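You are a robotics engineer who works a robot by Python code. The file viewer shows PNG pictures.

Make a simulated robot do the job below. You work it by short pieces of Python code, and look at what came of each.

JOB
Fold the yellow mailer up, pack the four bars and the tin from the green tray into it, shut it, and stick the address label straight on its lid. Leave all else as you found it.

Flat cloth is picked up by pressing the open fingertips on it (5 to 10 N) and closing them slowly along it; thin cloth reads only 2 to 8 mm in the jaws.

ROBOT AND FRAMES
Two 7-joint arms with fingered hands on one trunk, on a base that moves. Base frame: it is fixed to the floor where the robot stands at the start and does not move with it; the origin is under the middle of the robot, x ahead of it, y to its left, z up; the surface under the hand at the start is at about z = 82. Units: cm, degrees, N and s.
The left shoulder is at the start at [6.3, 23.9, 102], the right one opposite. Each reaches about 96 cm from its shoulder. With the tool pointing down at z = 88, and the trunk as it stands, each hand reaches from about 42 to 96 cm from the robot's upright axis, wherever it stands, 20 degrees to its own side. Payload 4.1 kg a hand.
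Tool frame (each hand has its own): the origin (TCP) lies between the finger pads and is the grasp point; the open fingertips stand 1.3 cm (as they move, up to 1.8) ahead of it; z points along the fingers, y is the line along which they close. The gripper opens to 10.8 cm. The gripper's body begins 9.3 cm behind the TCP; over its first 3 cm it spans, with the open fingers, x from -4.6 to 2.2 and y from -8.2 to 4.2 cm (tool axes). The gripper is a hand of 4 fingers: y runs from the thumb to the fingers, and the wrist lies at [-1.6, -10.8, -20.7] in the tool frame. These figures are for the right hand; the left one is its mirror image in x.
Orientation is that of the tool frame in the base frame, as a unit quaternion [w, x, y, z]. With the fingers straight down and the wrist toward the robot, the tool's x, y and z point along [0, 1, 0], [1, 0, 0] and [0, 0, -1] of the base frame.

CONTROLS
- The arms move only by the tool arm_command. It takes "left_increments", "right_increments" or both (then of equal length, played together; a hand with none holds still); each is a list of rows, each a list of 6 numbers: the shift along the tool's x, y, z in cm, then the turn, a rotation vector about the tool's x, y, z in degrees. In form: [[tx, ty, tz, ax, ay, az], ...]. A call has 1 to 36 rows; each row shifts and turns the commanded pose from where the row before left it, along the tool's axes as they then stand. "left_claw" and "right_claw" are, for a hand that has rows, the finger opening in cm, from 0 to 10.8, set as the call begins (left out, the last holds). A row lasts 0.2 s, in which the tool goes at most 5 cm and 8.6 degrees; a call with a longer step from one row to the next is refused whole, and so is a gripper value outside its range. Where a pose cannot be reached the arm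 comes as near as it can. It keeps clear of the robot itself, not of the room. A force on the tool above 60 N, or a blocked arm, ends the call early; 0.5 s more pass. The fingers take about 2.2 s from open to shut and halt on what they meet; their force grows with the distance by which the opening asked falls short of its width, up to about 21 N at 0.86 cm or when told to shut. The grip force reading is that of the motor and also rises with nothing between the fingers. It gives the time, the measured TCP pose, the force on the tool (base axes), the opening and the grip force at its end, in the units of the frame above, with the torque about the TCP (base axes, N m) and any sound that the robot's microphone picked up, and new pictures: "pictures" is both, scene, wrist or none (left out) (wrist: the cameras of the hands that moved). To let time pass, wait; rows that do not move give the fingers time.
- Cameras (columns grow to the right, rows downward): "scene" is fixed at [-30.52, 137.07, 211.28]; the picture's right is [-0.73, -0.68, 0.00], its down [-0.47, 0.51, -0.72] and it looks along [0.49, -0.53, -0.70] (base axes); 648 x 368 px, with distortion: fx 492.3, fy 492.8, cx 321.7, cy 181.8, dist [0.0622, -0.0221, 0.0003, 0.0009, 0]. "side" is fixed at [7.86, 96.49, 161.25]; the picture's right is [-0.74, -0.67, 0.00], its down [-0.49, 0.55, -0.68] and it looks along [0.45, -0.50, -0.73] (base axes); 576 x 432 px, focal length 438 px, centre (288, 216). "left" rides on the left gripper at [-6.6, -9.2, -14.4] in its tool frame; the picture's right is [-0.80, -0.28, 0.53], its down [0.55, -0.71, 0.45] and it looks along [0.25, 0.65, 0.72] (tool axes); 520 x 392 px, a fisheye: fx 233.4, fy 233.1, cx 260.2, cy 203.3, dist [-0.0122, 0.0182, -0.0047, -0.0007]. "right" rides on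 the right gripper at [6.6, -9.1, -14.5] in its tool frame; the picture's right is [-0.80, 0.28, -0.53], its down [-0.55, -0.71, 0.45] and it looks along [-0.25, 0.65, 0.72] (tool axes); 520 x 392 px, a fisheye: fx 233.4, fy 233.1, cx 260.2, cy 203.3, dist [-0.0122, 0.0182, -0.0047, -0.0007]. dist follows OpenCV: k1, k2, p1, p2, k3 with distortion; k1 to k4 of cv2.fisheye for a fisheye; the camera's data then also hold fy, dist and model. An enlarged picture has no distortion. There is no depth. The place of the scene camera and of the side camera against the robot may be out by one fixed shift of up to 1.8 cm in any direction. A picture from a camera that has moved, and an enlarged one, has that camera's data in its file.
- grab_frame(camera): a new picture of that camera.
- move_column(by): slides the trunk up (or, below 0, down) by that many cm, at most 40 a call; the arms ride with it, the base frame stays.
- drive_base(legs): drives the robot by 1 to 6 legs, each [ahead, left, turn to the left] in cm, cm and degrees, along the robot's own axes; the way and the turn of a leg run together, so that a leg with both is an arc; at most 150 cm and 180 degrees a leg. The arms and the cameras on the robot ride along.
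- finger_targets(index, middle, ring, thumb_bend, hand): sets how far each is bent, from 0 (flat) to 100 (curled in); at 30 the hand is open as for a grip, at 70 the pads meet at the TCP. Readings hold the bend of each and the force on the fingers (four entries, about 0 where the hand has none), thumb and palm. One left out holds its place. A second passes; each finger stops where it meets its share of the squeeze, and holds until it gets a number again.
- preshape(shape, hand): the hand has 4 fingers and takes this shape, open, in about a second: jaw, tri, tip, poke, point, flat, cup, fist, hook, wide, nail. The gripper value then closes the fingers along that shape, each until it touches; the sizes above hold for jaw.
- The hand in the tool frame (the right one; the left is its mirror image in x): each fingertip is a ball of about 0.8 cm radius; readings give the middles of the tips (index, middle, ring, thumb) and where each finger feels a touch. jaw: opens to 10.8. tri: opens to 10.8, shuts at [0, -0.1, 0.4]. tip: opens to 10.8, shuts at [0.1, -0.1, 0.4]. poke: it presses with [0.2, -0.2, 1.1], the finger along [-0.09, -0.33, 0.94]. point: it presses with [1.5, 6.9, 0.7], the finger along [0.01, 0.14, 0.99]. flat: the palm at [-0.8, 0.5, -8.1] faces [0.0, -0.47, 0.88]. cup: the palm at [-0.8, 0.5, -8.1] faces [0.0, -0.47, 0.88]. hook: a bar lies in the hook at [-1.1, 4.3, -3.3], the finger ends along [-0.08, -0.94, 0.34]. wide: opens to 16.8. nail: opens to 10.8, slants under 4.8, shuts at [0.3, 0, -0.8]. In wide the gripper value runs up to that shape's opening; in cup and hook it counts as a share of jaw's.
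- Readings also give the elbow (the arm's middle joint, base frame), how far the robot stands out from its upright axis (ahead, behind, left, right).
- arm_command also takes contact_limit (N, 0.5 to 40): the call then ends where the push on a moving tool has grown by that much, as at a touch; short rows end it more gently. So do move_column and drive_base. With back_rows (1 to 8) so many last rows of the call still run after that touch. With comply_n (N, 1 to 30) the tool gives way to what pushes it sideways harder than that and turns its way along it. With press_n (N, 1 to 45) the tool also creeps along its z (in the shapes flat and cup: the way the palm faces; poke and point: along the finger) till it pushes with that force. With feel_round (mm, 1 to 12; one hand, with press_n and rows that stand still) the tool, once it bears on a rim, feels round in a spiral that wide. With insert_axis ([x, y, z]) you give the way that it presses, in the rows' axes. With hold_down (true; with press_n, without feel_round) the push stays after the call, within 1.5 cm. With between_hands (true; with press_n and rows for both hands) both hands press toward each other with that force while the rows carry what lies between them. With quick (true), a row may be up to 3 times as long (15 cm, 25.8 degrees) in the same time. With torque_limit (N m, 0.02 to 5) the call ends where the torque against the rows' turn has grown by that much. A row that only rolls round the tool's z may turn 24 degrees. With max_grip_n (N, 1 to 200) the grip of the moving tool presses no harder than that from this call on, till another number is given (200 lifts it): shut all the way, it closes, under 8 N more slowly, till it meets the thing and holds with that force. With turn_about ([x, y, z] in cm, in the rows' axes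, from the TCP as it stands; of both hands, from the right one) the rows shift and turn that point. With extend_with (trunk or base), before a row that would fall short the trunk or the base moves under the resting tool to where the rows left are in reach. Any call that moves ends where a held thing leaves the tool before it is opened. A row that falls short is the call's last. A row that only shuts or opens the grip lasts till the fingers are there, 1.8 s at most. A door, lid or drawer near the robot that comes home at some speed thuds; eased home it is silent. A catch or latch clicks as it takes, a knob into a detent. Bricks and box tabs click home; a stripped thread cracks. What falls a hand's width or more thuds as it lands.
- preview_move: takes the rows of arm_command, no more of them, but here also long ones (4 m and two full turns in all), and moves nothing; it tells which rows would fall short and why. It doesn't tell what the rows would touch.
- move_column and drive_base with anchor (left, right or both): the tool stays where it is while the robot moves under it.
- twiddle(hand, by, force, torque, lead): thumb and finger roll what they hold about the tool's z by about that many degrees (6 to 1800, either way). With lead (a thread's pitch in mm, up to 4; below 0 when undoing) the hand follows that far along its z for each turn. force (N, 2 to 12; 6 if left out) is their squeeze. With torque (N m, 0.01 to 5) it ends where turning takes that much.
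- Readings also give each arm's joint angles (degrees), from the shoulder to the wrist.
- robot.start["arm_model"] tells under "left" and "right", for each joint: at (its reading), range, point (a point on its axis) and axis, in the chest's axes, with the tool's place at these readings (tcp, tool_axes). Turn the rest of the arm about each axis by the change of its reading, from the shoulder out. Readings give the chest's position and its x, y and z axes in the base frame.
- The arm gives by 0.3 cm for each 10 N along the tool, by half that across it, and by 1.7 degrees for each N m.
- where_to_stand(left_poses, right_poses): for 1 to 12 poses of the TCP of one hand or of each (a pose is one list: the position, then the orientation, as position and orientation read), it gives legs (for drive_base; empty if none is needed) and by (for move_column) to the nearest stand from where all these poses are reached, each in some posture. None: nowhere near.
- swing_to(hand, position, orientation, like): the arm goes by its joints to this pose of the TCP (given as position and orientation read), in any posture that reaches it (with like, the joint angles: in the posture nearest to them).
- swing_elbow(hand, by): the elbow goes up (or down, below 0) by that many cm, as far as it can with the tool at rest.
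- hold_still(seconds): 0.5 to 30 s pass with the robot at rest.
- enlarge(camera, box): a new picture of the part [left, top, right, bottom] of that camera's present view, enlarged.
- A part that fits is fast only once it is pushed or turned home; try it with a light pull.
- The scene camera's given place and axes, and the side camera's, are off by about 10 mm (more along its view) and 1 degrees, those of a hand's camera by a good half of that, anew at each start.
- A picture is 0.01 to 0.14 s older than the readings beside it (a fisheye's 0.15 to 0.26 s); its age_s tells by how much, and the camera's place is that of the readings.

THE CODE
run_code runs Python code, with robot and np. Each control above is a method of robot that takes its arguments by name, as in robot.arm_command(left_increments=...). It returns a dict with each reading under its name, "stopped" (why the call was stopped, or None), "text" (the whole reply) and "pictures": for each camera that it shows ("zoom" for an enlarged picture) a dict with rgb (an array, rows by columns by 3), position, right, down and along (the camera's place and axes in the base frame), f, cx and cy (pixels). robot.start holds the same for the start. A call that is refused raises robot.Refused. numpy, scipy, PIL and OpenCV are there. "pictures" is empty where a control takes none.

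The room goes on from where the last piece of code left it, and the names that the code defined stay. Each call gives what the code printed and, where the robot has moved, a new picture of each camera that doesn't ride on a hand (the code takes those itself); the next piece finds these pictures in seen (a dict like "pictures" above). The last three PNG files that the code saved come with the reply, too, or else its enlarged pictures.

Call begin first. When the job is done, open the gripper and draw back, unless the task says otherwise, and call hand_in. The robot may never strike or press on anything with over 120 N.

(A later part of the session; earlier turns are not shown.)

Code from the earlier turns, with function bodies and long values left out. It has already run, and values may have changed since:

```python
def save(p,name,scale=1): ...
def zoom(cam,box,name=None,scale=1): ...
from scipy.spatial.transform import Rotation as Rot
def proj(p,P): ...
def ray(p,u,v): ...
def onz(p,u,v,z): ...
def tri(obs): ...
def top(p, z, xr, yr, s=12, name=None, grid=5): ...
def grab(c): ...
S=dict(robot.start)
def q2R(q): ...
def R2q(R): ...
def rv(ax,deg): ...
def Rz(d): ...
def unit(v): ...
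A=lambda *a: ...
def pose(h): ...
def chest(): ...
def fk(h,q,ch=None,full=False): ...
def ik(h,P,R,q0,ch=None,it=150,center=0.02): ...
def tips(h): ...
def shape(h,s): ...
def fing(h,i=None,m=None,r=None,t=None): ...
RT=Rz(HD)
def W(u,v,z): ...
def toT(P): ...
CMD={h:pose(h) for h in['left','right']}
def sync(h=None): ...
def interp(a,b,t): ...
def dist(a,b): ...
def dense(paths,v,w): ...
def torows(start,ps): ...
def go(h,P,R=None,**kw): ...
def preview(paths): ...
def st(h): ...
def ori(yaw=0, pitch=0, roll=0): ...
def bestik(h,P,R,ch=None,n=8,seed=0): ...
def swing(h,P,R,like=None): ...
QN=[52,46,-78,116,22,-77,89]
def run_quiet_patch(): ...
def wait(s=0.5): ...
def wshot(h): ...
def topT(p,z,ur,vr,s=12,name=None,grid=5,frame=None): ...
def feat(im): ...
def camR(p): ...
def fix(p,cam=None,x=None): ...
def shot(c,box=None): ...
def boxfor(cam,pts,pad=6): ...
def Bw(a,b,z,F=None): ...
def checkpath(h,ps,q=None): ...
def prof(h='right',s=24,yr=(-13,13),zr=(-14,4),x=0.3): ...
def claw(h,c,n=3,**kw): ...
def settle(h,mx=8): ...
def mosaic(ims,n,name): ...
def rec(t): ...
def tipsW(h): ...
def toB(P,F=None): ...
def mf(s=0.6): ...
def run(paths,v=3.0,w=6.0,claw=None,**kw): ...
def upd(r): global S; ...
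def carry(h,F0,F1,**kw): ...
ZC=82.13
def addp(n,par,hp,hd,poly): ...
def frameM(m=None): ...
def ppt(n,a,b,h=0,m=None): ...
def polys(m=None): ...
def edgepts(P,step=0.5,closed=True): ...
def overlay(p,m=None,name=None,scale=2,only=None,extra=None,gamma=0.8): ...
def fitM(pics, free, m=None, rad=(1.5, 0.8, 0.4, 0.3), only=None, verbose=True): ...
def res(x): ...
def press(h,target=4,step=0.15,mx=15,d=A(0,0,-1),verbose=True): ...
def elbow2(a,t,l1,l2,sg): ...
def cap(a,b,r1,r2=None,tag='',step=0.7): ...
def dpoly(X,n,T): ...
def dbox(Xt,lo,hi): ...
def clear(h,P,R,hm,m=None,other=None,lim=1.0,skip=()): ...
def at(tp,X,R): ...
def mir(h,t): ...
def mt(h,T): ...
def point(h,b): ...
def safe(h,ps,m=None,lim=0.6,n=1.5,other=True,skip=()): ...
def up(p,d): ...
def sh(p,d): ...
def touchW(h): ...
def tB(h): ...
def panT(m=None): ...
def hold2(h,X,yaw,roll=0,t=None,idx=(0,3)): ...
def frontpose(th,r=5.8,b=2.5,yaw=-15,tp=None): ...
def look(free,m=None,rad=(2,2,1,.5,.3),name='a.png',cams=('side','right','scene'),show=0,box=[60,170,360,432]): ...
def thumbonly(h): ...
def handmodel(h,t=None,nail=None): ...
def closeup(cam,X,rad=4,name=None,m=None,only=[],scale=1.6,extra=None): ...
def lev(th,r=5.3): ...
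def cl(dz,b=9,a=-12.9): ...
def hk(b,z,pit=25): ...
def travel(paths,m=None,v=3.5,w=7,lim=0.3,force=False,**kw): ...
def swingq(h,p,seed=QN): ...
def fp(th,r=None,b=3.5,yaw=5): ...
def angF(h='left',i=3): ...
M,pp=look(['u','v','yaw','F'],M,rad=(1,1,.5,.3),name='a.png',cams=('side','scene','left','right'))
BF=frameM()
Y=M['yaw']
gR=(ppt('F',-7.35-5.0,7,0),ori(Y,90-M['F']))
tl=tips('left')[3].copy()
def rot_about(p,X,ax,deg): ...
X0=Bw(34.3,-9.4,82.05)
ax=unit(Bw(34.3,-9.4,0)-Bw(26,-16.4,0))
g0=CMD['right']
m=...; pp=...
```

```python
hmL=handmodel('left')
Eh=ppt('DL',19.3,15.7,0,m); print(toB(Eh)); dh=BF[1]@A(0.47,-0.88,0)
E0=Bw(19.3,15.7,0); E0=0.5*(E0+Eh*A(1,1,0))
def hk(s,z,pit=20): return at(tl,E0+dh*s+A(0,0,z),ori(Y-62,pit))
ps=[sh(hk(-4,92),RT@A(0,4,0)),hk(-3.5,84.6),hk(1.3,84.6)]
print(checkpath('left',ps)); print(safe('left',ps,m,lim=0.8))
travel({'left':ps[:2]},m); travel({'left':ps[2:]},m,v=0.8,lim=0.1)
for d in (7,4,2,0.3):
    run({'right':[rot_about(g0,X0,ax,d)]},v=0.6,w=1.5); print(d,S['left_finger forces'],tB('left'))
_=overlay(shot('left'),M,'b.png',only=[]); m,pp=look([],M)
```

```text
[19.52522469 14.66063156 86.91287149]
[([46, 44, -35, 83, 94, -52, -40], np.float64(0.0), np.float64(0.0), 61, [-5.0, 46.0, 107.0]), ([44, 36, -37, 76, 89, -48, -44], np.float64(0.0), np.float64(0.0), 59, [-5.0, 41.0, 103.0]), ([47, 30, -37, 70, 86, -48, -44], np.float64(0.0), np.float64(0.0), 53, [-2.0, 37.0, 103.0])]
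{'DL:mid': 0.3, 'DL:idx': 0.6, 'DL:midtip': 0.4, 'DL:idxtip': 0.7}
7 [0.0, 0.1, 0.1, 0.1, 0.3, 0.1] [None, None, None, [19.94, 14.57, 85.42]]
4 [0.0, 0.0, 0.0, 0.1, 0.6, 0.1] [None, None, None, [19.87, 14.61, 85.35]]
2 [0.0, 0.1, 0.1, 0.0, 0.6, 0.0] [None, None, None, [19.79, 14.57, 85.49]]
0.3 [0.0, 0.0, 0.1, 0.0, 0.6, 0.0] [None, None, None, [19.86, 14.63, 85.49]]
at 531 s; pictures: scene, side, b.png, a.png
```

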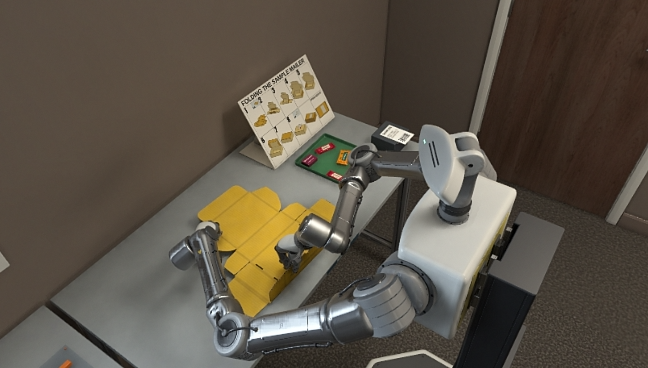

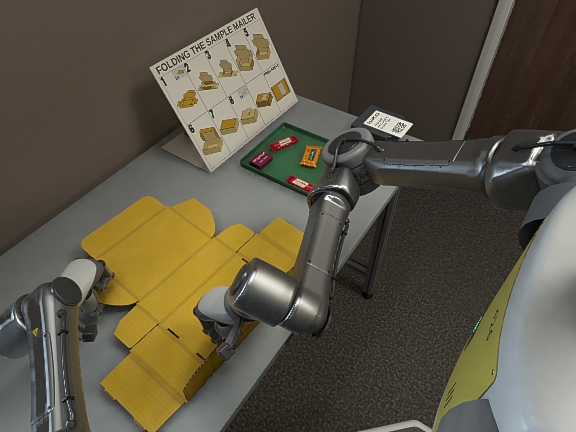

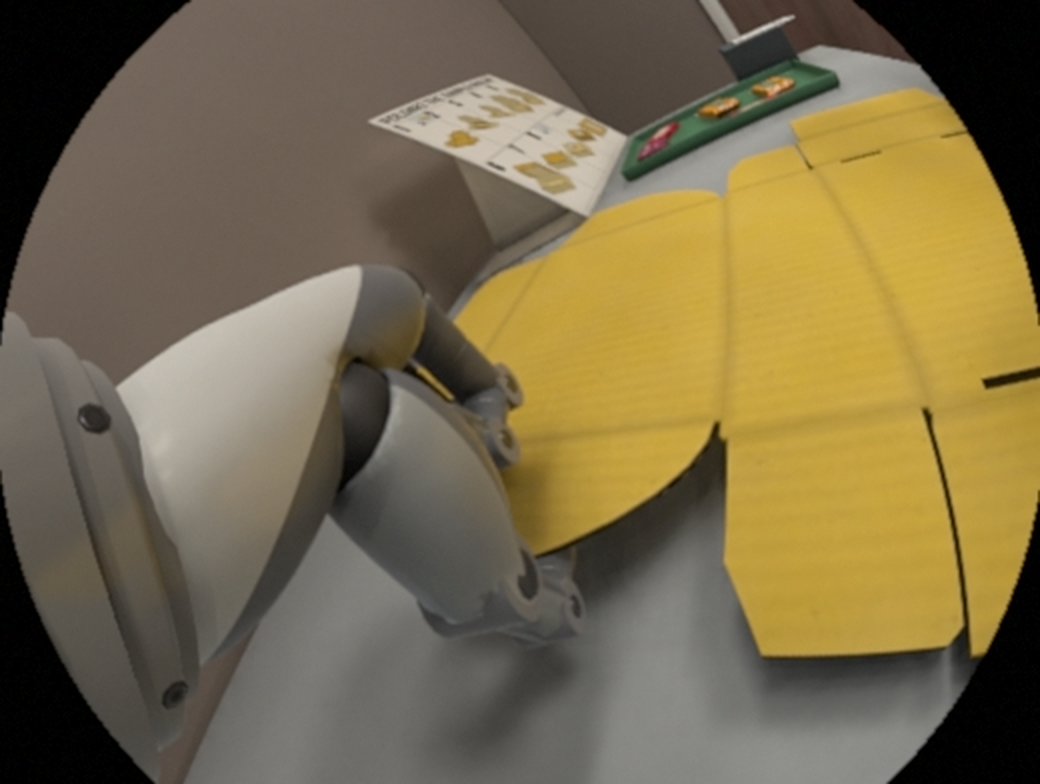

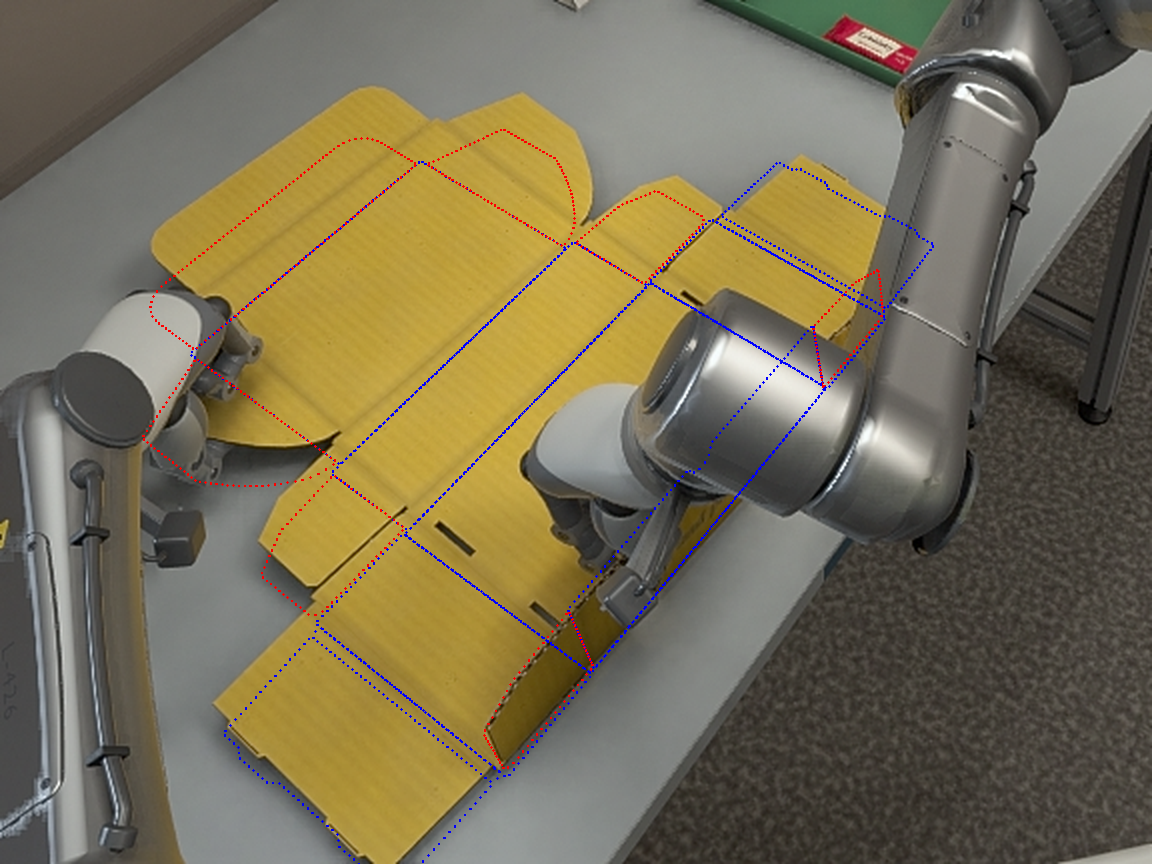

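```python
run({'left':[hk(1.3,83.5)]},v=0.4)
claw('right',5); settle('right'); go('right',CMD['right'][0]+A(0,0,7),v=2); print(S['left_finger forces'],tB('left'))
shape('right','tip'); claw('right',10.8); settle('right')
m,pp=look(['u','v','yaw','F','ty','tx','dz','B','L'],dict(M,ty=-3,tx=1,dz=0.6),rad=(2,1,.5,.3),name='a.png',cams=('side','scene','left','right'))
M.update(u=m['u'],v=m['v'],yaw=m['yaw']); BF=frameM(); Y=M['yaw']
holdR=hold2('right',Bw(0.5,-1,83.1),Y+90,-10); hmR=handmodel('right')
XB=Bw(7.35,0,ZC); axB=-BF[1][:,1]; h0=CMD['left']; tip0=h0[0]+h0[1]@tl
def bp(ph,k=0.85):
    return at(tl,XB+rv(axB,ph)@(tip0-XB),rv(axB,k*ph)@h0[1])
phs=[0,15,30,45,60,72]
for ph,c in zip(phs,checkpath('left',[bp(p) for p in phs])): print(ph,c,clear('left',*bp(ph),hmL,dict(M,B=ph+10),(holdR,hmR)),clear('right',*holdR,hmR,dict(M,B=ph+10),skip=('table','base')))
```

```text
[0.0, 0.0, 0.1, 0.1, 0.5, 0.0] [None, None, None, [19.76, 14.67, 84.43]]
{'u': 14.02, 'v': -1.06, 'yaw': -3.9, 'F': 104.95, 'ty': -2.97, 'tx': 1.68, 'dz': 0.93, 'B': -2.6, 'L': 3.4} n 1375 med 0.054
0 ([47, 31, -39, 70, 88, -46, -45], np.float64(0.0), np.float64(0.0), 54, [-2.0, 37.0, 103.0]) {'table:thb': 0.5, 'table:thbtip': 0.6, 'DL:thb': 0.7, 'DL:thbtip': -0.1} {}
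15 ([41, 35, -38, 84, 80, -38, -44], np.float64(0.0), np.float64(0.0), 58, [-5.0, 41.0, 102.0]) {'DL:thb': 0.6, 'DL:thbtip': -0.2} {}
30 ([35, 37, -36, 95, 71, -30, -44], np.float64(0.0), np.float64(0.0), 49, [-9.0, 43.0, 100.0]) {'DL:thb': 0.6, 'DL:thbtip': -0.2} {}
45 ([28, 38, -35, 104, 63, -22, -47], np.float64(0.0), np.float64(0.0), 40, [-13.0, 44.0, 98.0]) {'DL:thb': 0.6, 'DL:thbtip': -0.2} {}
60 ([22, 40, -35, 111, 59, -12, -55], np.float64(0.0), np.float64(0.0), 33, [-16.0, 46.0, 96.0]) {'DL:thb': 0.6, 'DL:mid': 1.0, 'DL:thbtip': -0.3} {}
72 ([19, 43, -39, 114, 57, 0, -61], np.float64(0.0), np.float64(0.0), 30, [-19.0, 48.0, 97.0]) {'DL:thb': 0.6, 'DL:mid': 0.9, 'DL:ring': 1.0, 'DL:thbtip': -0.3, 'DL:midtip': 0.9} {}
at 538 s; pictures: scene, side, a.png
```

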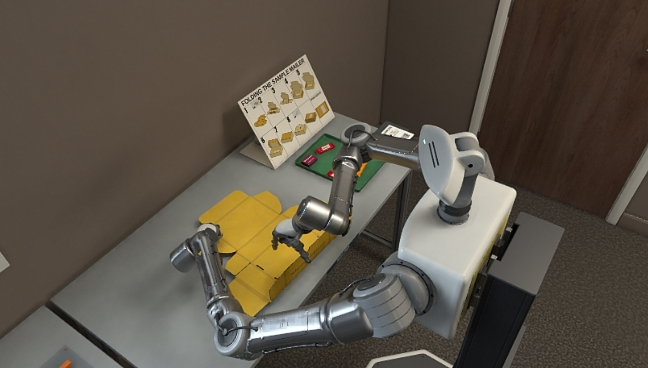

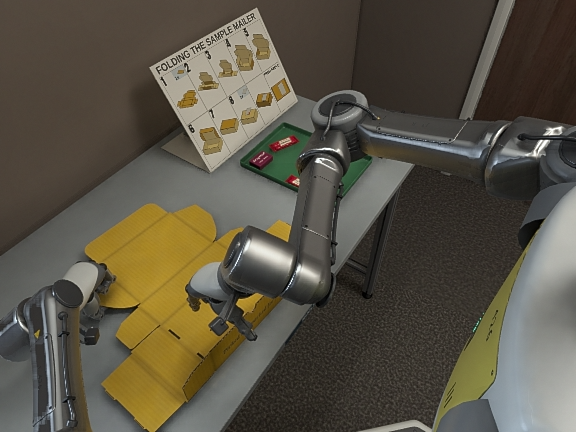

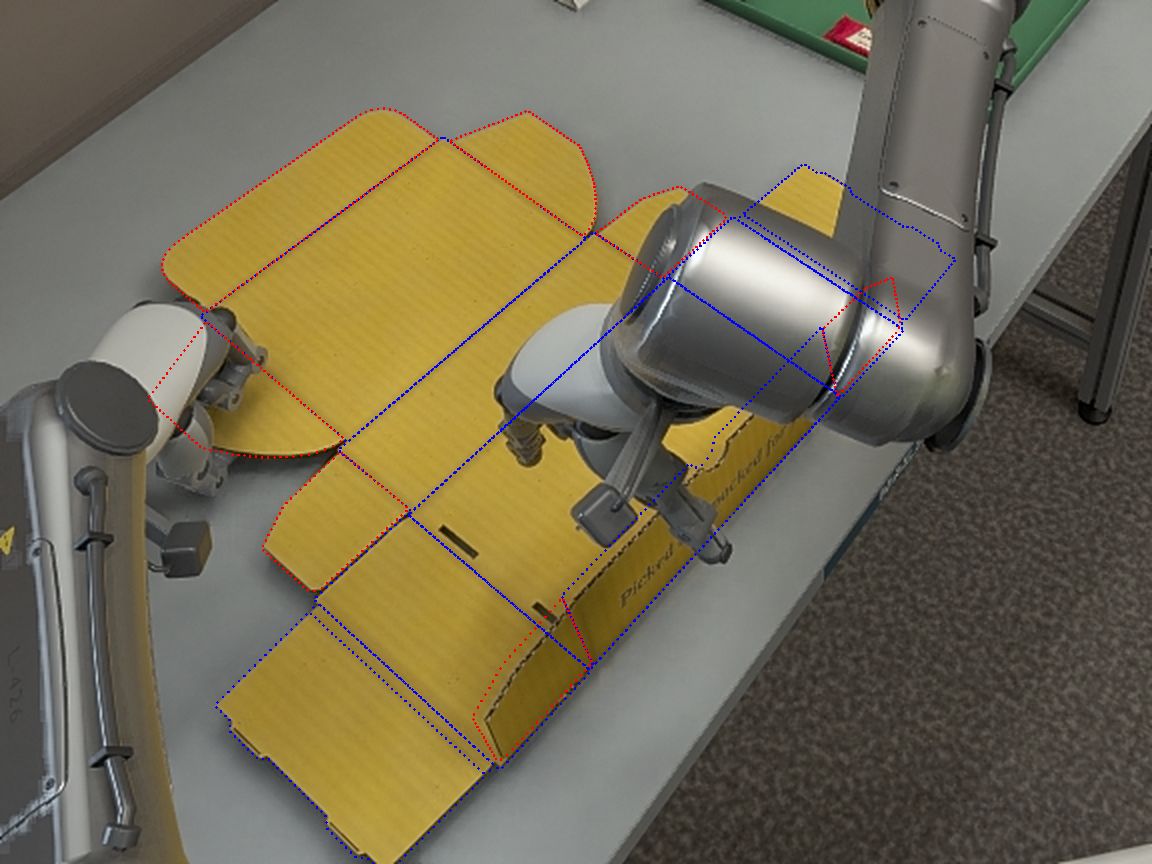

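```python
M['F']=96
travel({'right':[up(holdR,11),up(holdR,1.8)]},dict(M,B=8)); run({'right':[holdR]},v=0.5); press('right',11,0.2); print(tB('right'),S['left_finger forces'],tB('left'))
for ph in [10,22,35,48,58]:
    run({'left':[bp(ph-5),bp(ph)]},v=0.8,w=3); f=mf()
    print(ph,S['left_finger forces'],f['left'],tB('left')[3:],S['right_finger forces'][0],S['right_finger forces'][4])
    if np.linalg.norm(f['left'])>8 or S['left_finger forces'][4]<0.3: break
m,pp=look(['u','v','yaw','B','L','DL'],dict(M,B=ph+3,L=7,DL=6),rad=(2,1,.5,.3),name='a.png',cams=('side','scene','right','left'),box=[60,120,380,432]); _=overlay(pp[2],m,'b.png')
```

```text
press right [14.12 -2.08 82.43] [4.4, 0.1, 0.0, 0.0, 6.6, 0.0] [-0.6, -0.7, 11.2]
[[0.69, 5.14, 82.19], None, None, [0.36, -8.01, 82.16]] [0.1, 0.0, 0.0, 0.0, 1.3, 0.0] [None, None, None, [19.75, 15.9, 84.36]]
10 [0.0, 0.0, 0.0, 0.0, 1.5, 0.0] [ 0.46 -0.68 -1.34] [[19.3, 15.28, 86.48]] 6.0 7.9
22 [0.0, 0.1, 0.0, 0.1, 2.0, 0.0] [ 0.62 -0.21 -2.72] [[18.28, 15.08, 88.54]] 8.0 6.7
35 [0.0, 0.0, 0.1, 0.0, 2.1, 0.0] [ 1.11 -0.06 -2.47] [[16.67, 14.93, 90.9]] 7.9 6.5
48 [0.0, 0.1, 0.0, 0.1, 1.7, 0.0] [ 2.15 -0.09 -1.19] [[14.41, 15.06, 92.78]] 8.2 6.5
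58 [0.0, 0.1, 0.1, 0.0, 0.1, 0.0] [0.26 0.35 0.28] [] 8.2 6.5
{'u': 14.09, 'v': -1.1, 'yaw': -3.7, 'B': 45.9, 'L': 29.97, 'DL': -16.55} n 872 med 0.077
at 556 s; pictures: scene, side, a.png, b.png
```

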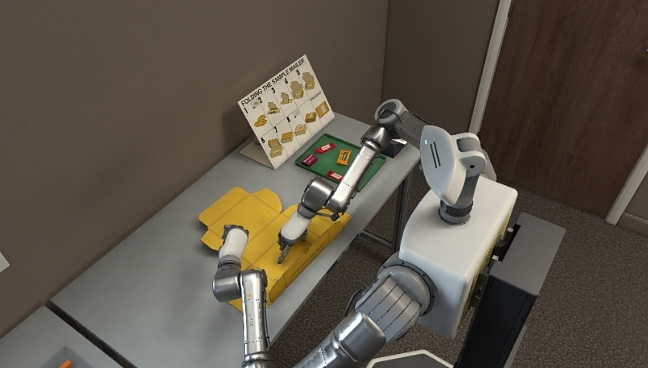

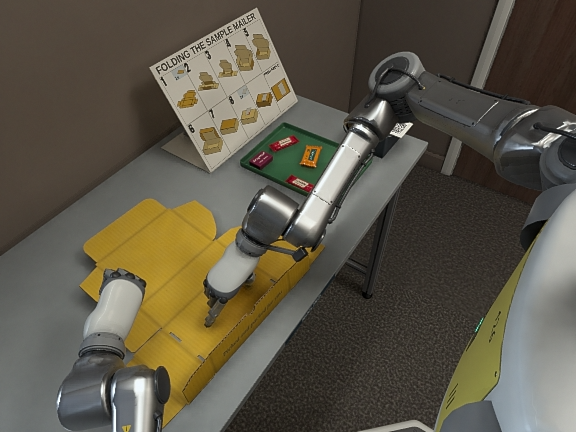

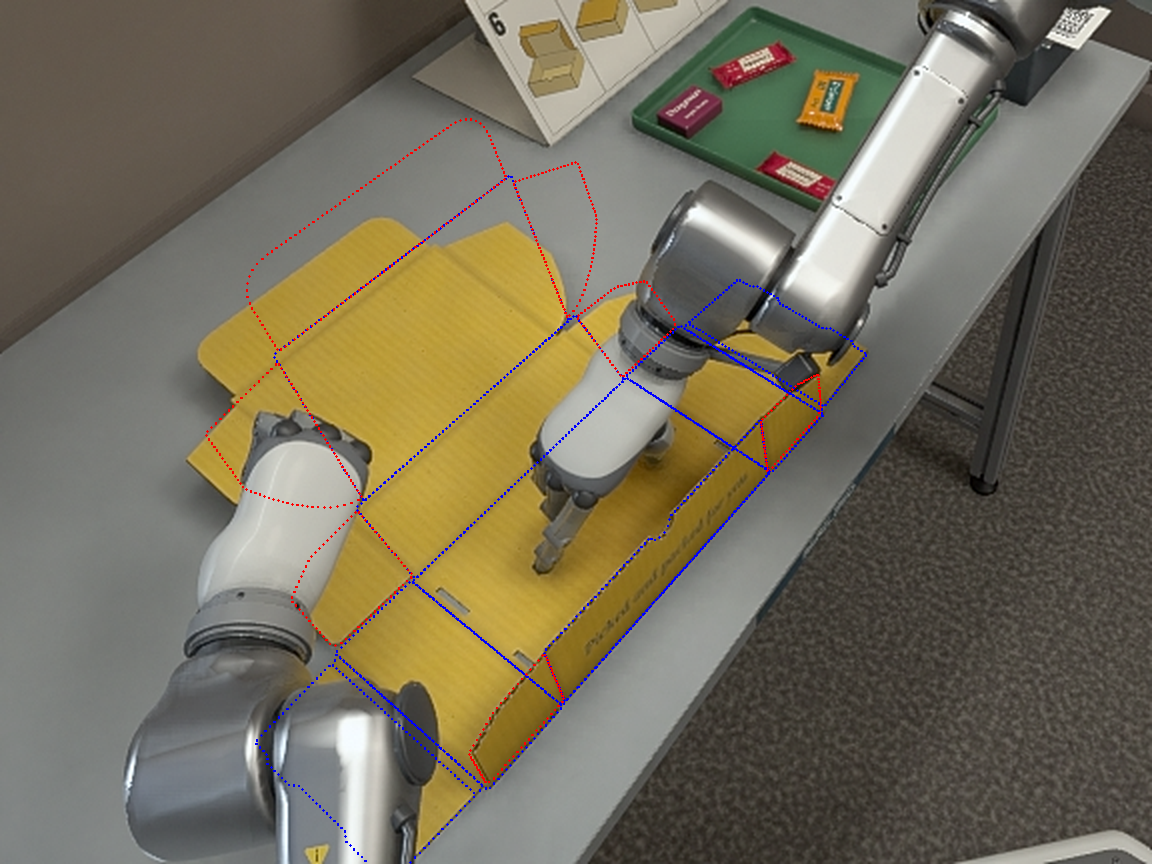

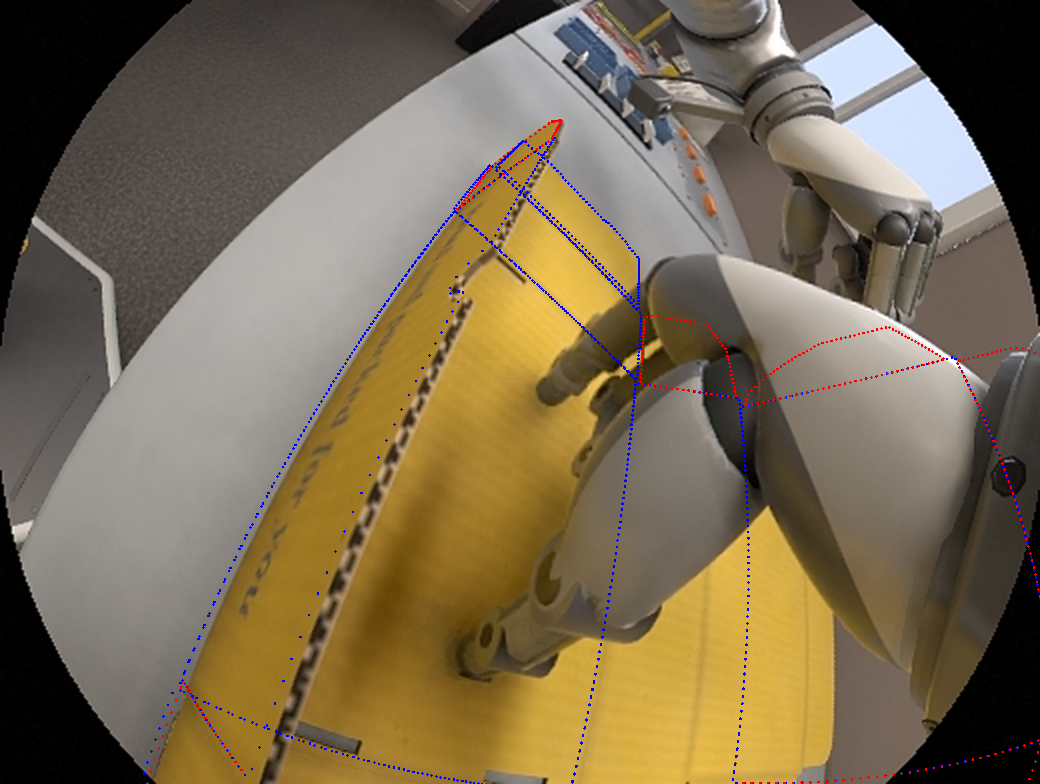

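```python
travel({'left':[(W(22,28,97),ori(-45,5))]},dict(M,B=15))
m,pp=look(['u','v','yaw','B','L','DL','K'],dict(M,B=14,L=0,DL=0),rad=(2,2,1,.5,.3),name='a.png',cams=('side','scene','right','left'),box=[60,120,380,432]); _=overlay(pp[3],m,'b.png')
print(toB(ppt('K',34.95,0,0,m)),toB(ppt('DL',23,16.4,0,m)))
```

```text
{'u': 14.07, 'v': -1.1, 'yaw': -3.71, 'B': 13.55, 'L': -5.93, 'DL': 12.84, 'K': 0.18} n 1812 med 0.056
[3.46268927e+01 7.76846033e-02 8.64856200e+01] [22.55806168 16.29083054 86.18163481]
at 561 s; pictures: scene, side, a.png, b.png
```

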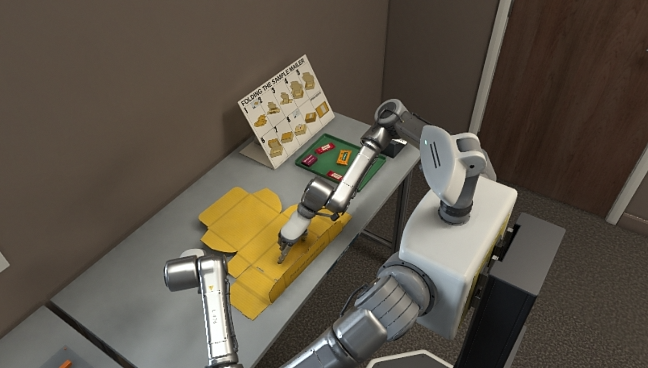

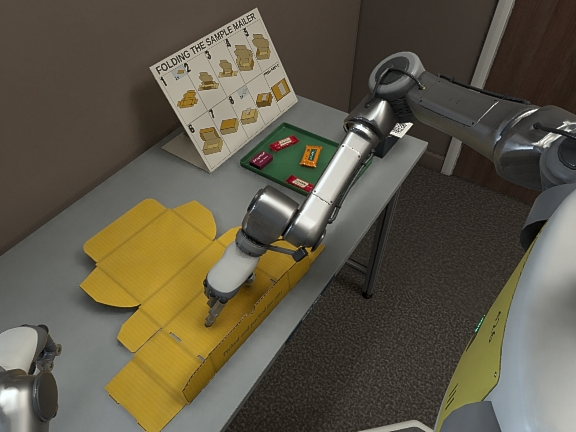

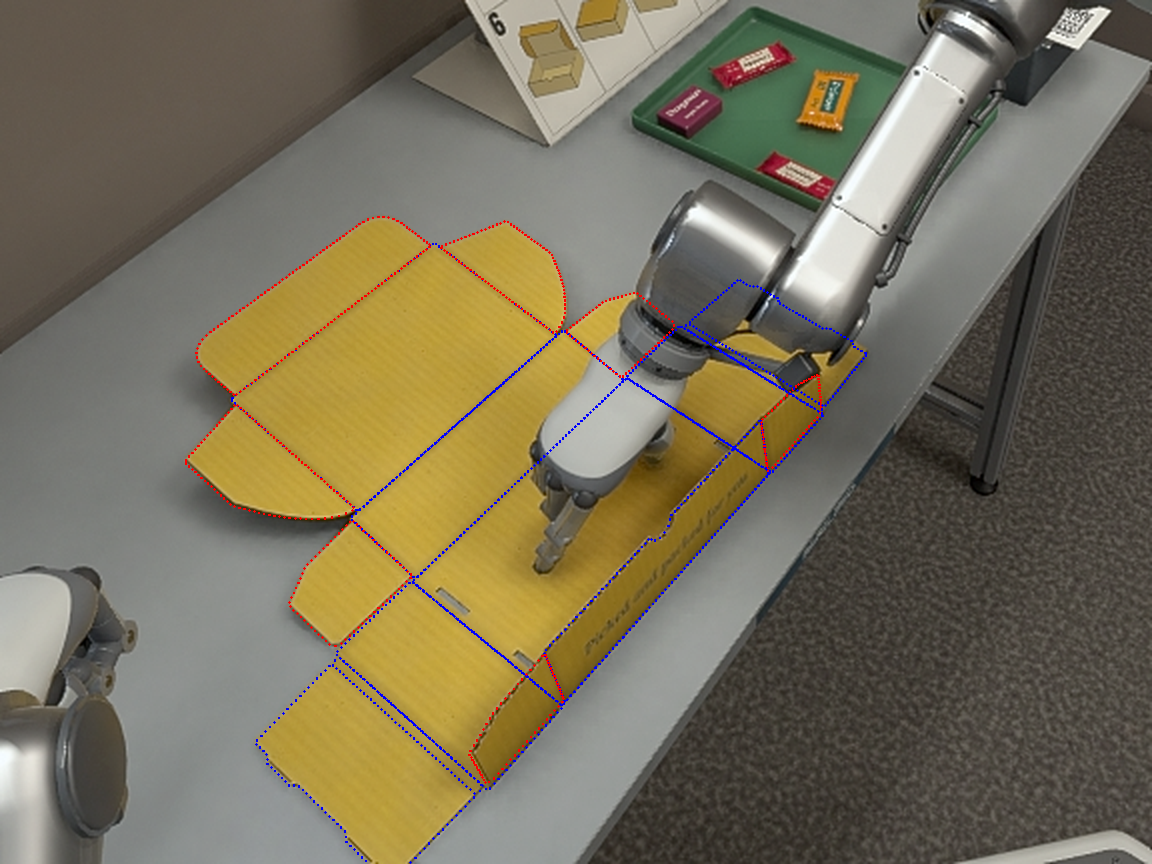

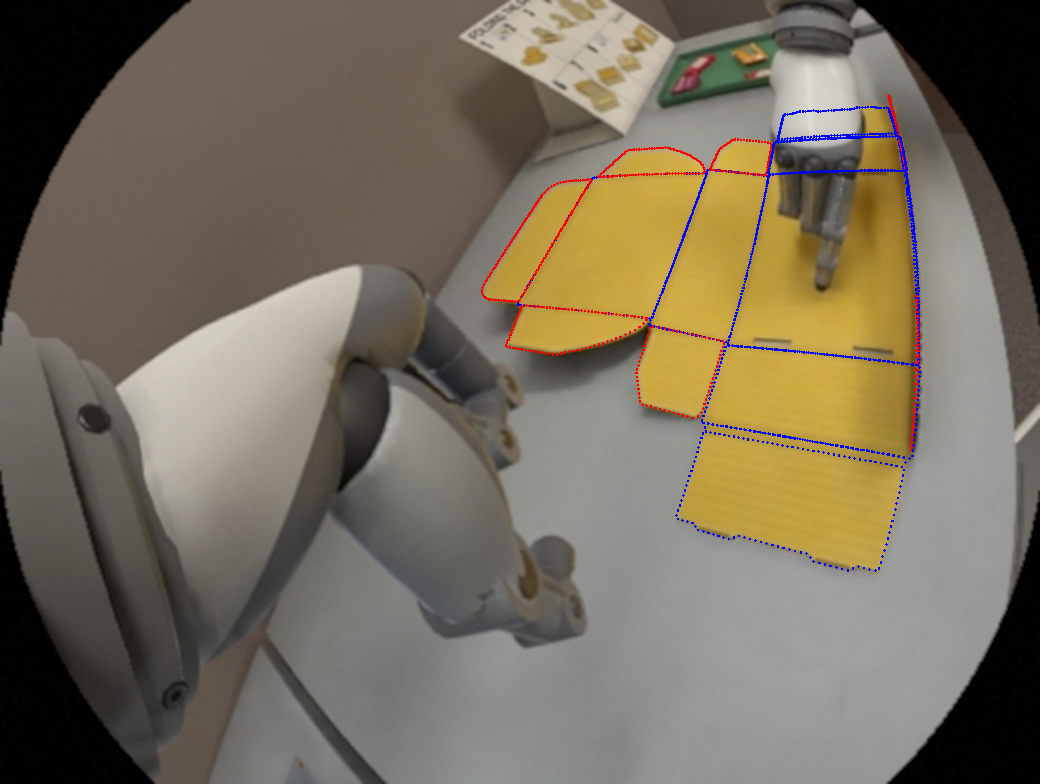

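```python
M=m; BF=frameM(); Y=M['yaw']
go('right',CMD['right'][0]+A(0,0,10))
upd(robot.drive_base(legs=[[8,0,0]])); sync(); print(toT(chest()[0]),S['robot x, y, heading'])
shape('left','hook'); settle('left'); print(tips('left'),S['left_bend'])
fing('left',t=10); settle('left'); settle('left'); print(tips('left'),S['left_bend'])
tk=tips('left')[1].copy(); hmL=handmodel('left'); hmR=handmodel('right')
Mf=dict(M,B=0,L=0)
holdR=hold2('right',Bw(20.5,-8.5,83.1),Y+90,-15)
def kp(th,r=4.7,b=5,yaw=0):
    return at(tk,ppt('K',28.75+r,b,-0.88,dict(Mf,K=th)),ori(Y+yaw,np.interp(th,[30,90,135],[-15,-5,-3])))
ths=[30,45,70,90,110,135]
for th,c in zip(ths,checkpath('left',[kp(t) for t in ths],QN)): print(th,c,clear('left',*kp(th),hmL,dict(Mf,K=th),(holdR,hmR)),clear('right',*holdR,hmR,dict(Mf,K=th),skip=('table','L','DR')))
print(clear('left',*kp(30),hmL,M)); print(checkpath('right',[holdR]))
```

```text
[-3.19853239e+01  9.77466973e-02  1.23680000e+02] [1.14, 65.43, 7.9]
[[-1.    5.22 -1.41]
 [ 1.16  4.08 -1.09]
 [ 3.02  3.36 -1.65]
 [-1.19  4.51 -2.18]] [42.0, 52.0, 57.0, 76.0]
[[-0.92  3.79 -1.81]
 [ 1.16  4.08 -1.09]
 [ 3.02  3.36 -1.65]
 [ 0.81 -7.81 -0.5 ]] [55.0, 52.0, 57.0, 6.0]
30 ([70, 19, -77, 63, 56, -65, 60], np.float64(0.0), np.float64(0.0), 42, [13.0, 25.0, 113.0]) {'table:midtip': 0.9, 'K:mid': -0.1, 'K:ring': -0.7, 'K:ringtip': -0.8, 'K:idx': -0.4, 'K:midtip': -0.1, 'K:idxtip': -0.8} {}
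45 ([69, 21, -77, 69, 53, -65, 65], np.float64(0.0), np.float64(0.0), 44, [13.0, 27.0, 113.0]) {'K:mid': 0.3, 'K:ring': -0.5, 'K:ringtip': -0.8, 'K:idx': -0.1, 'K:midtip': 0.0, 'K:idxtip': -0.6} {}
70 ([68, 25, -78, 78, 46, -67, 71], np.float64(0.0), np.float64(0.0), 48, [13.0, 30.0, 113.0]) {'K:mid': 0.9, 'K:ring': 0.1, 'K:ringtip': -0.8, 'K:idx': 0.5, 'K:midtip': 0.0, 'K:idxtip': -0.4} {}
90 ([66, 27, -78, 85, 40, -68, 76], np.float64(0.0), np.float64(0.0), 47, [12.0, 31.0, 112.0]) {'K:ring': 0.6, 'K:ringtip': -0.6, 'K:midtip': 0.0, 'K:idxtip': -0.2} {}
110 ([65, 29, -78, 89, 37, -70, 79], np.float64(0.0), np.float64(0.0), 45, [11.0, 33.0, 111.0]) {'K:ringtip': -0.4, 'K:midtip': 0.0, 'K:idxtip': 0.0} {}
135 ([62, 30, -78, 93, 33, -71, 81], np.float64(0.0), np.float64(0.0), 44, [11.0, 34.0, 110.0]) {'K:ringtip': -0.0, 'K:midtip': 0.0, 'K:idxtip': 0.4} {}
{'table:midtip': 0.9, 'L:thbtip': 0.6, 'K:mid': 0.6, 'K:ring': -0.3, 'K:ringtip': 0.1, 'K:idx': 0.0, 'K:midtip': 0.8, 'K:idxtip': 0.2}
[([76, 50, -104, 100, 68, -14, -8], np.float64(0.0), np.float64(0.0), 43, [9.0, -44.0, 122.0])]
at 573 s; pictures: scene, side
```

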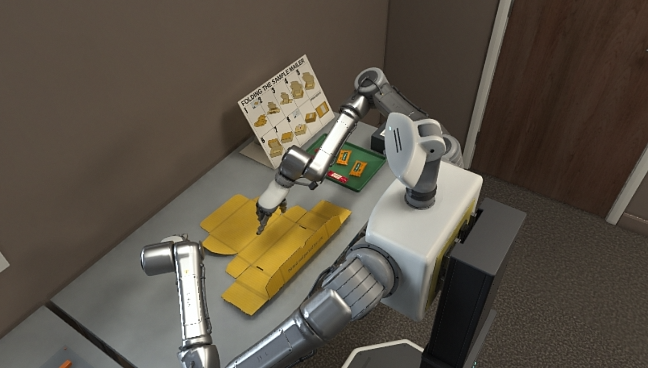

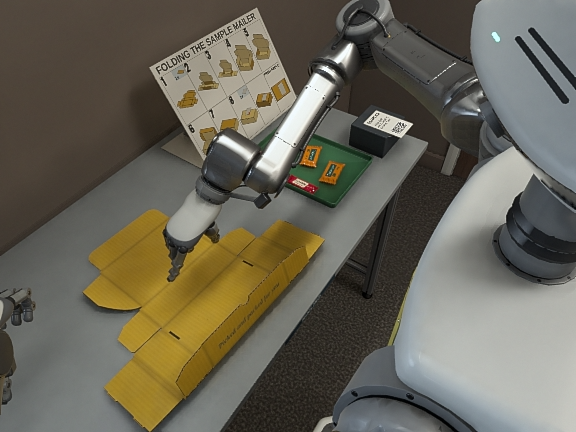

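```python
def align(d,e):
    d=unit(d); ax=np.cross(d,e); s=np.linalg.norm(ax); return Rot.from_rotvec(ax/s*np.arctan2(s,d@e)).as_matrix()
t=tips('left'); tk=(t[0]+t[2])/2; R0=align(t[2]-t[0],A(1,0,0))
def kp(th,r=4.7,b=5):
    return at(tk,ppt('K',28.75+r,b,-0.88,dict(Mf,K=th)),ori(Y,np.interp(th,[30,90,135],[-17,-5,-3]))@R0)
k0=kp(33); print(toB(t@k0[1].T+k0[0])); print(clear('left',*k0,hmL,M),clear('left',*k0,hmL,dict(Mf,K=33)))
pre=sh(k0,BF[1]@A(3.3,0,0))
travel({'right':[up(holdR,9)]})
ps=[(W(35,22,98),ori(-15,-5)),up(pre,9),pre]
travel({'left':ps}); run({'left':[k0]},v=0.6); st('left'); print(tB('left'))
_=closeup('side',Bw(33,5,85),8,'a.png',only=None); _=overlay(shot('right'),M,'b.png')
```

```text
[[33.17103402  3.01668838 83.95177336]
 [33.48580657  5.08033281 83.19600232]
 [33.17103402  6.98331162 83.95177336]
 [21.94858611  6.0454106  85.98954285]]
{'table:midtip': 0.4, 'L:thbtip': 0.3, 'K:ring': 0.4, 'K:ringtip': 0.7, 'K:idx': 0.5, 'K:idxtip': 0.8} {'table:midtip': 0.4, 'K:mid': 0.8, 'K:ring': -0.0, 'K:ringtip': -0.0, 'K:idx': 0.0, 'K:midtip': 0.8, 'K:idxtip': 0.0}
NOT CLEAR left {'L:thbtip': -0.1}
Traceback (most recent call last):
  File "code54", line 10, in <module>
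    travel({'left':ps}); run({'left':[k0]},v=0.6); st('left'); print(tB('left'))
    ~~~~~~^^^^^^^^^^^^^
  File "code44", line 6, in travel
    if not force: raise RuntimeError('not clear')
                  ^^^^^^^^^^^^^^^^^^^^^^^^^^^^^^^
RuntimeError: not clear
at 574 s; pictures: scene, side
```

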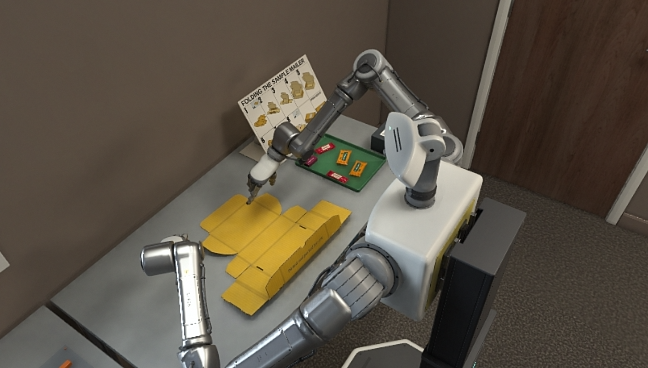

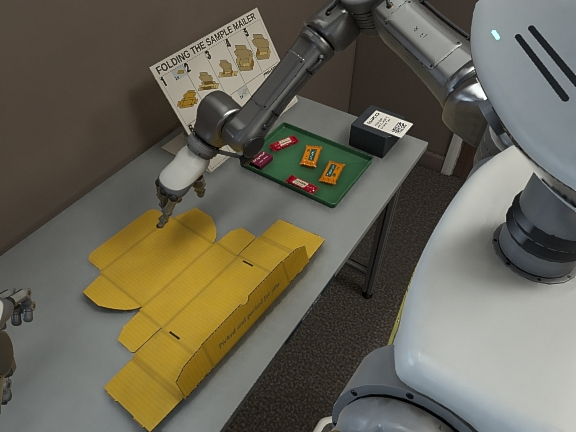

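```python
def kp(th,r=4.7,b=5):
    return at(tk,ppt('K',28.75+r,b,-0.88,dict(Mf,K=th)),ori(Y,np.interp(th,[30,90,135],[-22,-5,-3]))@R0)
k0=kp(33); pre=sh(k0,BF[1]@A(3.3,0,0))
ps=[(W(35,22,98),ori(-15,-5)),up(pre,9),pre]
travel({'left':ps}); run({'left':[k0]},v=0.6); st('left'); print(tB('left'))
_=closeup('side',Bw(33,5,85),8,'a.png',only=None); _=overlay(shot('right'),M,'b.png')
```

```text
left uvz [43.49  1.34 83.89] err [ 0.08 -0.09  0.26] F [0.5 0.1 0.4] ff [0.1, 0.1, 0.0, 0.0, 0.0, 0.0] q [75, 18, -83, 56, 72, -62, 47]
[]
at 582 s; pictures: scene, side, a.png, b.png
```

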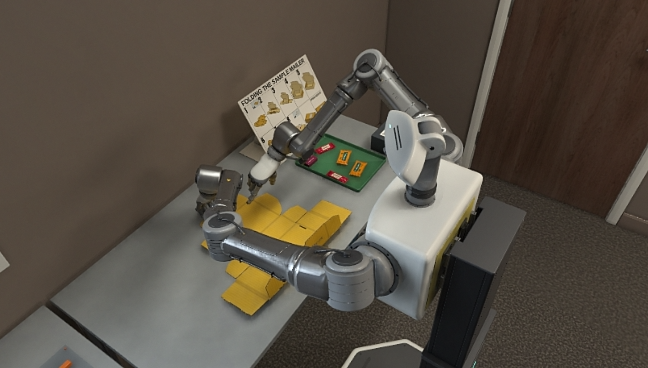

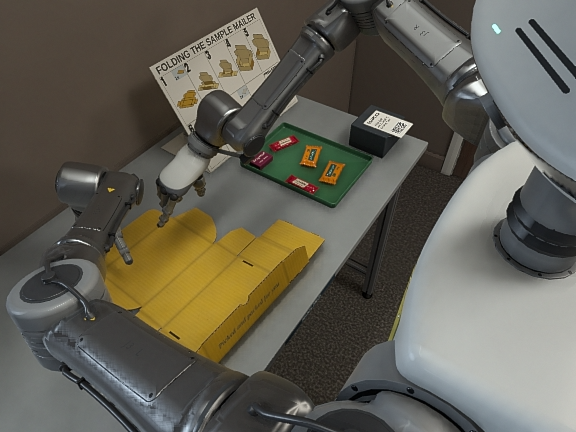

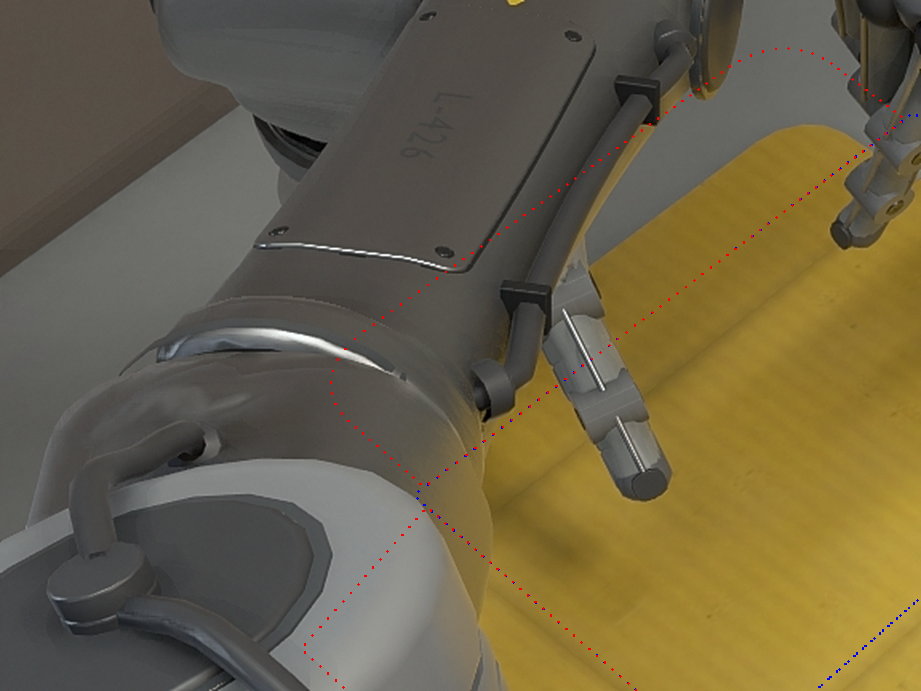

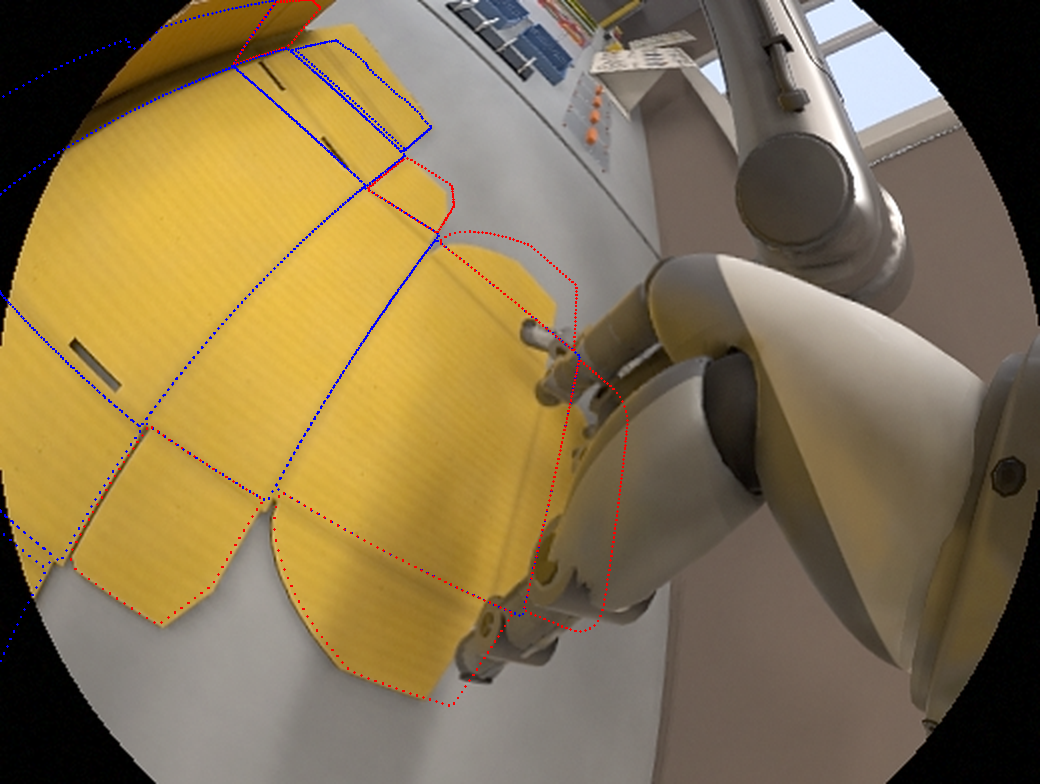

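```python
run({'left':[up(k0,3),up(pre,8)]},v=2)
hb=hold2('right',Bw(0.5,-3,83.1),Y+90,-10)
travel({'right':[up(hb,11),up(hb,2.5)]}); run({'right':[hb]},v=0.5); press('right',2.5,0.2)
m,pp=look(['u','v','yaw','B','L','DL'],M,rad=(2,1,.5,.3),name='a.png',cams=('side','scene','right','left'),box=[60,120,380,432],show=3)
print(toB(ppt('K',34.95,5,0,m)))
```

```text
press right [14.04 -3.9  83.15] [1.3, 0.1, 0.0, 0.0, 2.6, 0.0] [0.2, -1.0, 3.8]
{'u': 14.12, 'v': -1.1, 'yaw': -3.71, 'B': 14.88, 'L': -6.82, 'DL': 12.99} n 1056 med 0.068
[34.5591111   4.99967554 86.79673382]
at 588 s; pictures: scene, side, a.png
```

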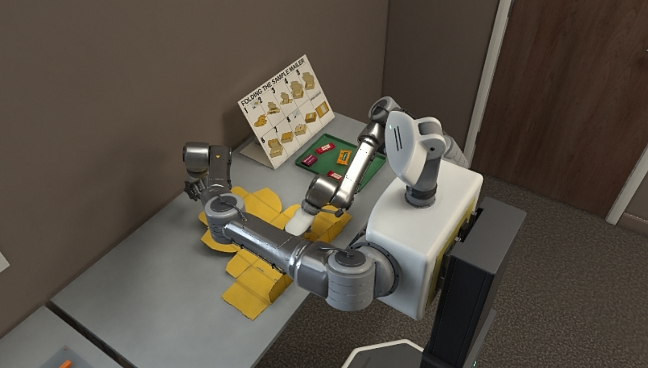

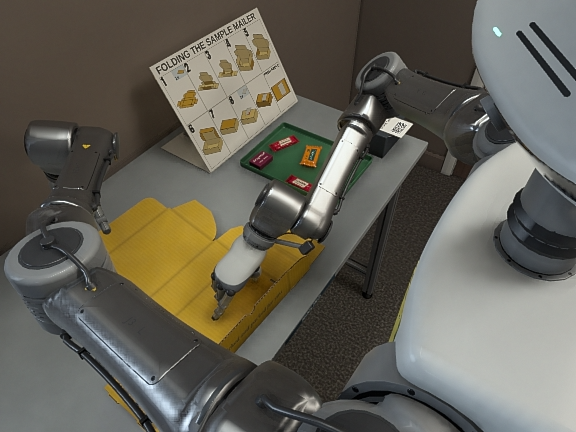

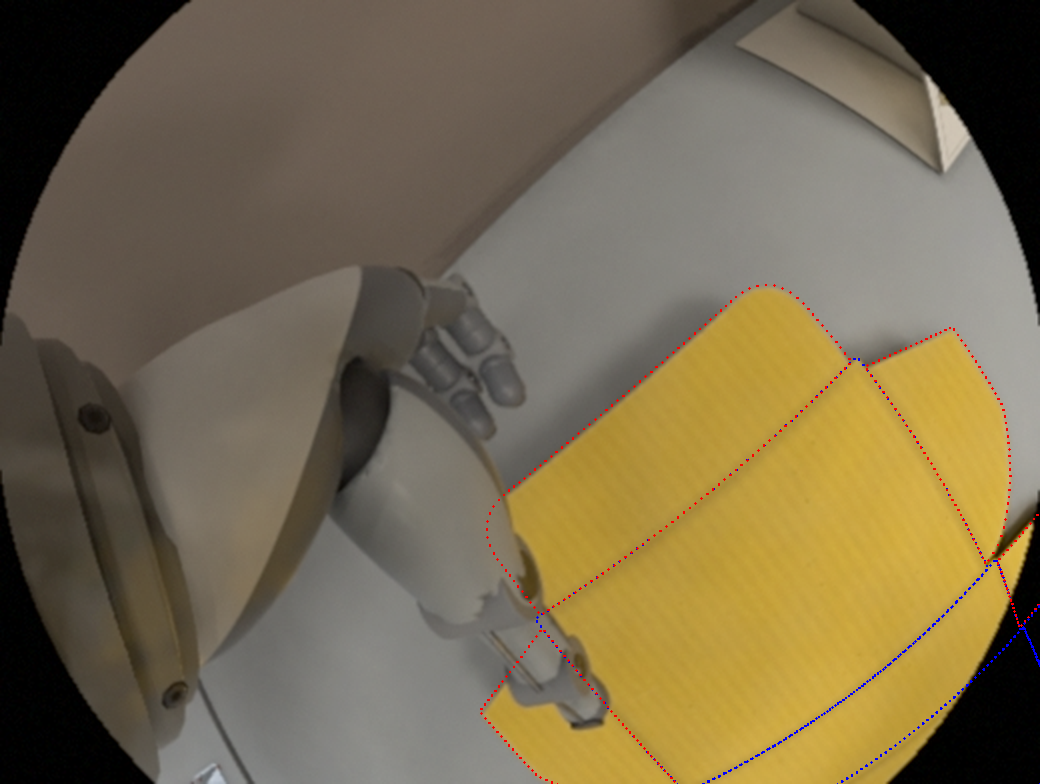

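```python
M=m; BF=frameM(); Y=M['yaw']; Mf=dict(M,B=0,L=0)
k0=kp(33); pre=sh(k0,BF[1]@A(3.3,0,0))
travel({'left':[pre]},lim=0.1,v=1.5); run({'left':[k0]},v=0.6)
go('right',CMD['right'][0]+A(0,0,3),v=0.7); print(S['left_finger forces'],tB('left'))
_=overlay(shot('left'),M,'a.png',only=[])
holdR=hold2('right',Bw(20.5,-8.5,83.1),Y+90,-15)
travel({'right':[up(hb,10),up(holdR,8),up(holdR,3)]}); run({'right':[holdR]},v=0.5); print(S['left_finger forces'],tB('left'))
press('right',18,0.2); print(tB('right'),S['left_finger forces'],tB('left'))
m,pp=look(['u','v','yaw','K'],dict(Mf,K=30),rad=(1,1,.5,.3),name='b.png',cams=('side','scene','right','left'),box=[60,120,380,432],show=3)
```

```text
[0.0, 0.0, 0.1, 0.1, 0.0, 0.0] []
[0.9, 0.0, 2.1, 0.0, 0.1, 0.0] [[33.2, 3.0, 84.6], None, [33.16, 6.98, 84.63], None]
  off right 0.77 0.9 [-0.5, -0.1, 15.9]
  off right 0.95 1.0 [-1.0, -0.9, 18.2]
press right [ 33.62 -10.87  82.48] [11.4, 0.0, 0.0, 0.0, 8.1, 0.0] [-1.0, -0.9, 18.2]
[[20.49, -1.56, 82.62], None, None, [20.54, -14.68, 82.49]] [2.0, 0.1, 3.3, 0.0, 0.0, 0.0] [[33.15, 2.89, 84.4], None, [33.1, 6.91, 84.32], None]
{'u': 14.33, 'v': -1.28, 'yaw': -3.46, 'K': 33.1} n 536 med 0.095
at 602 s; pictures: scene, side, a.png, b.png
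```

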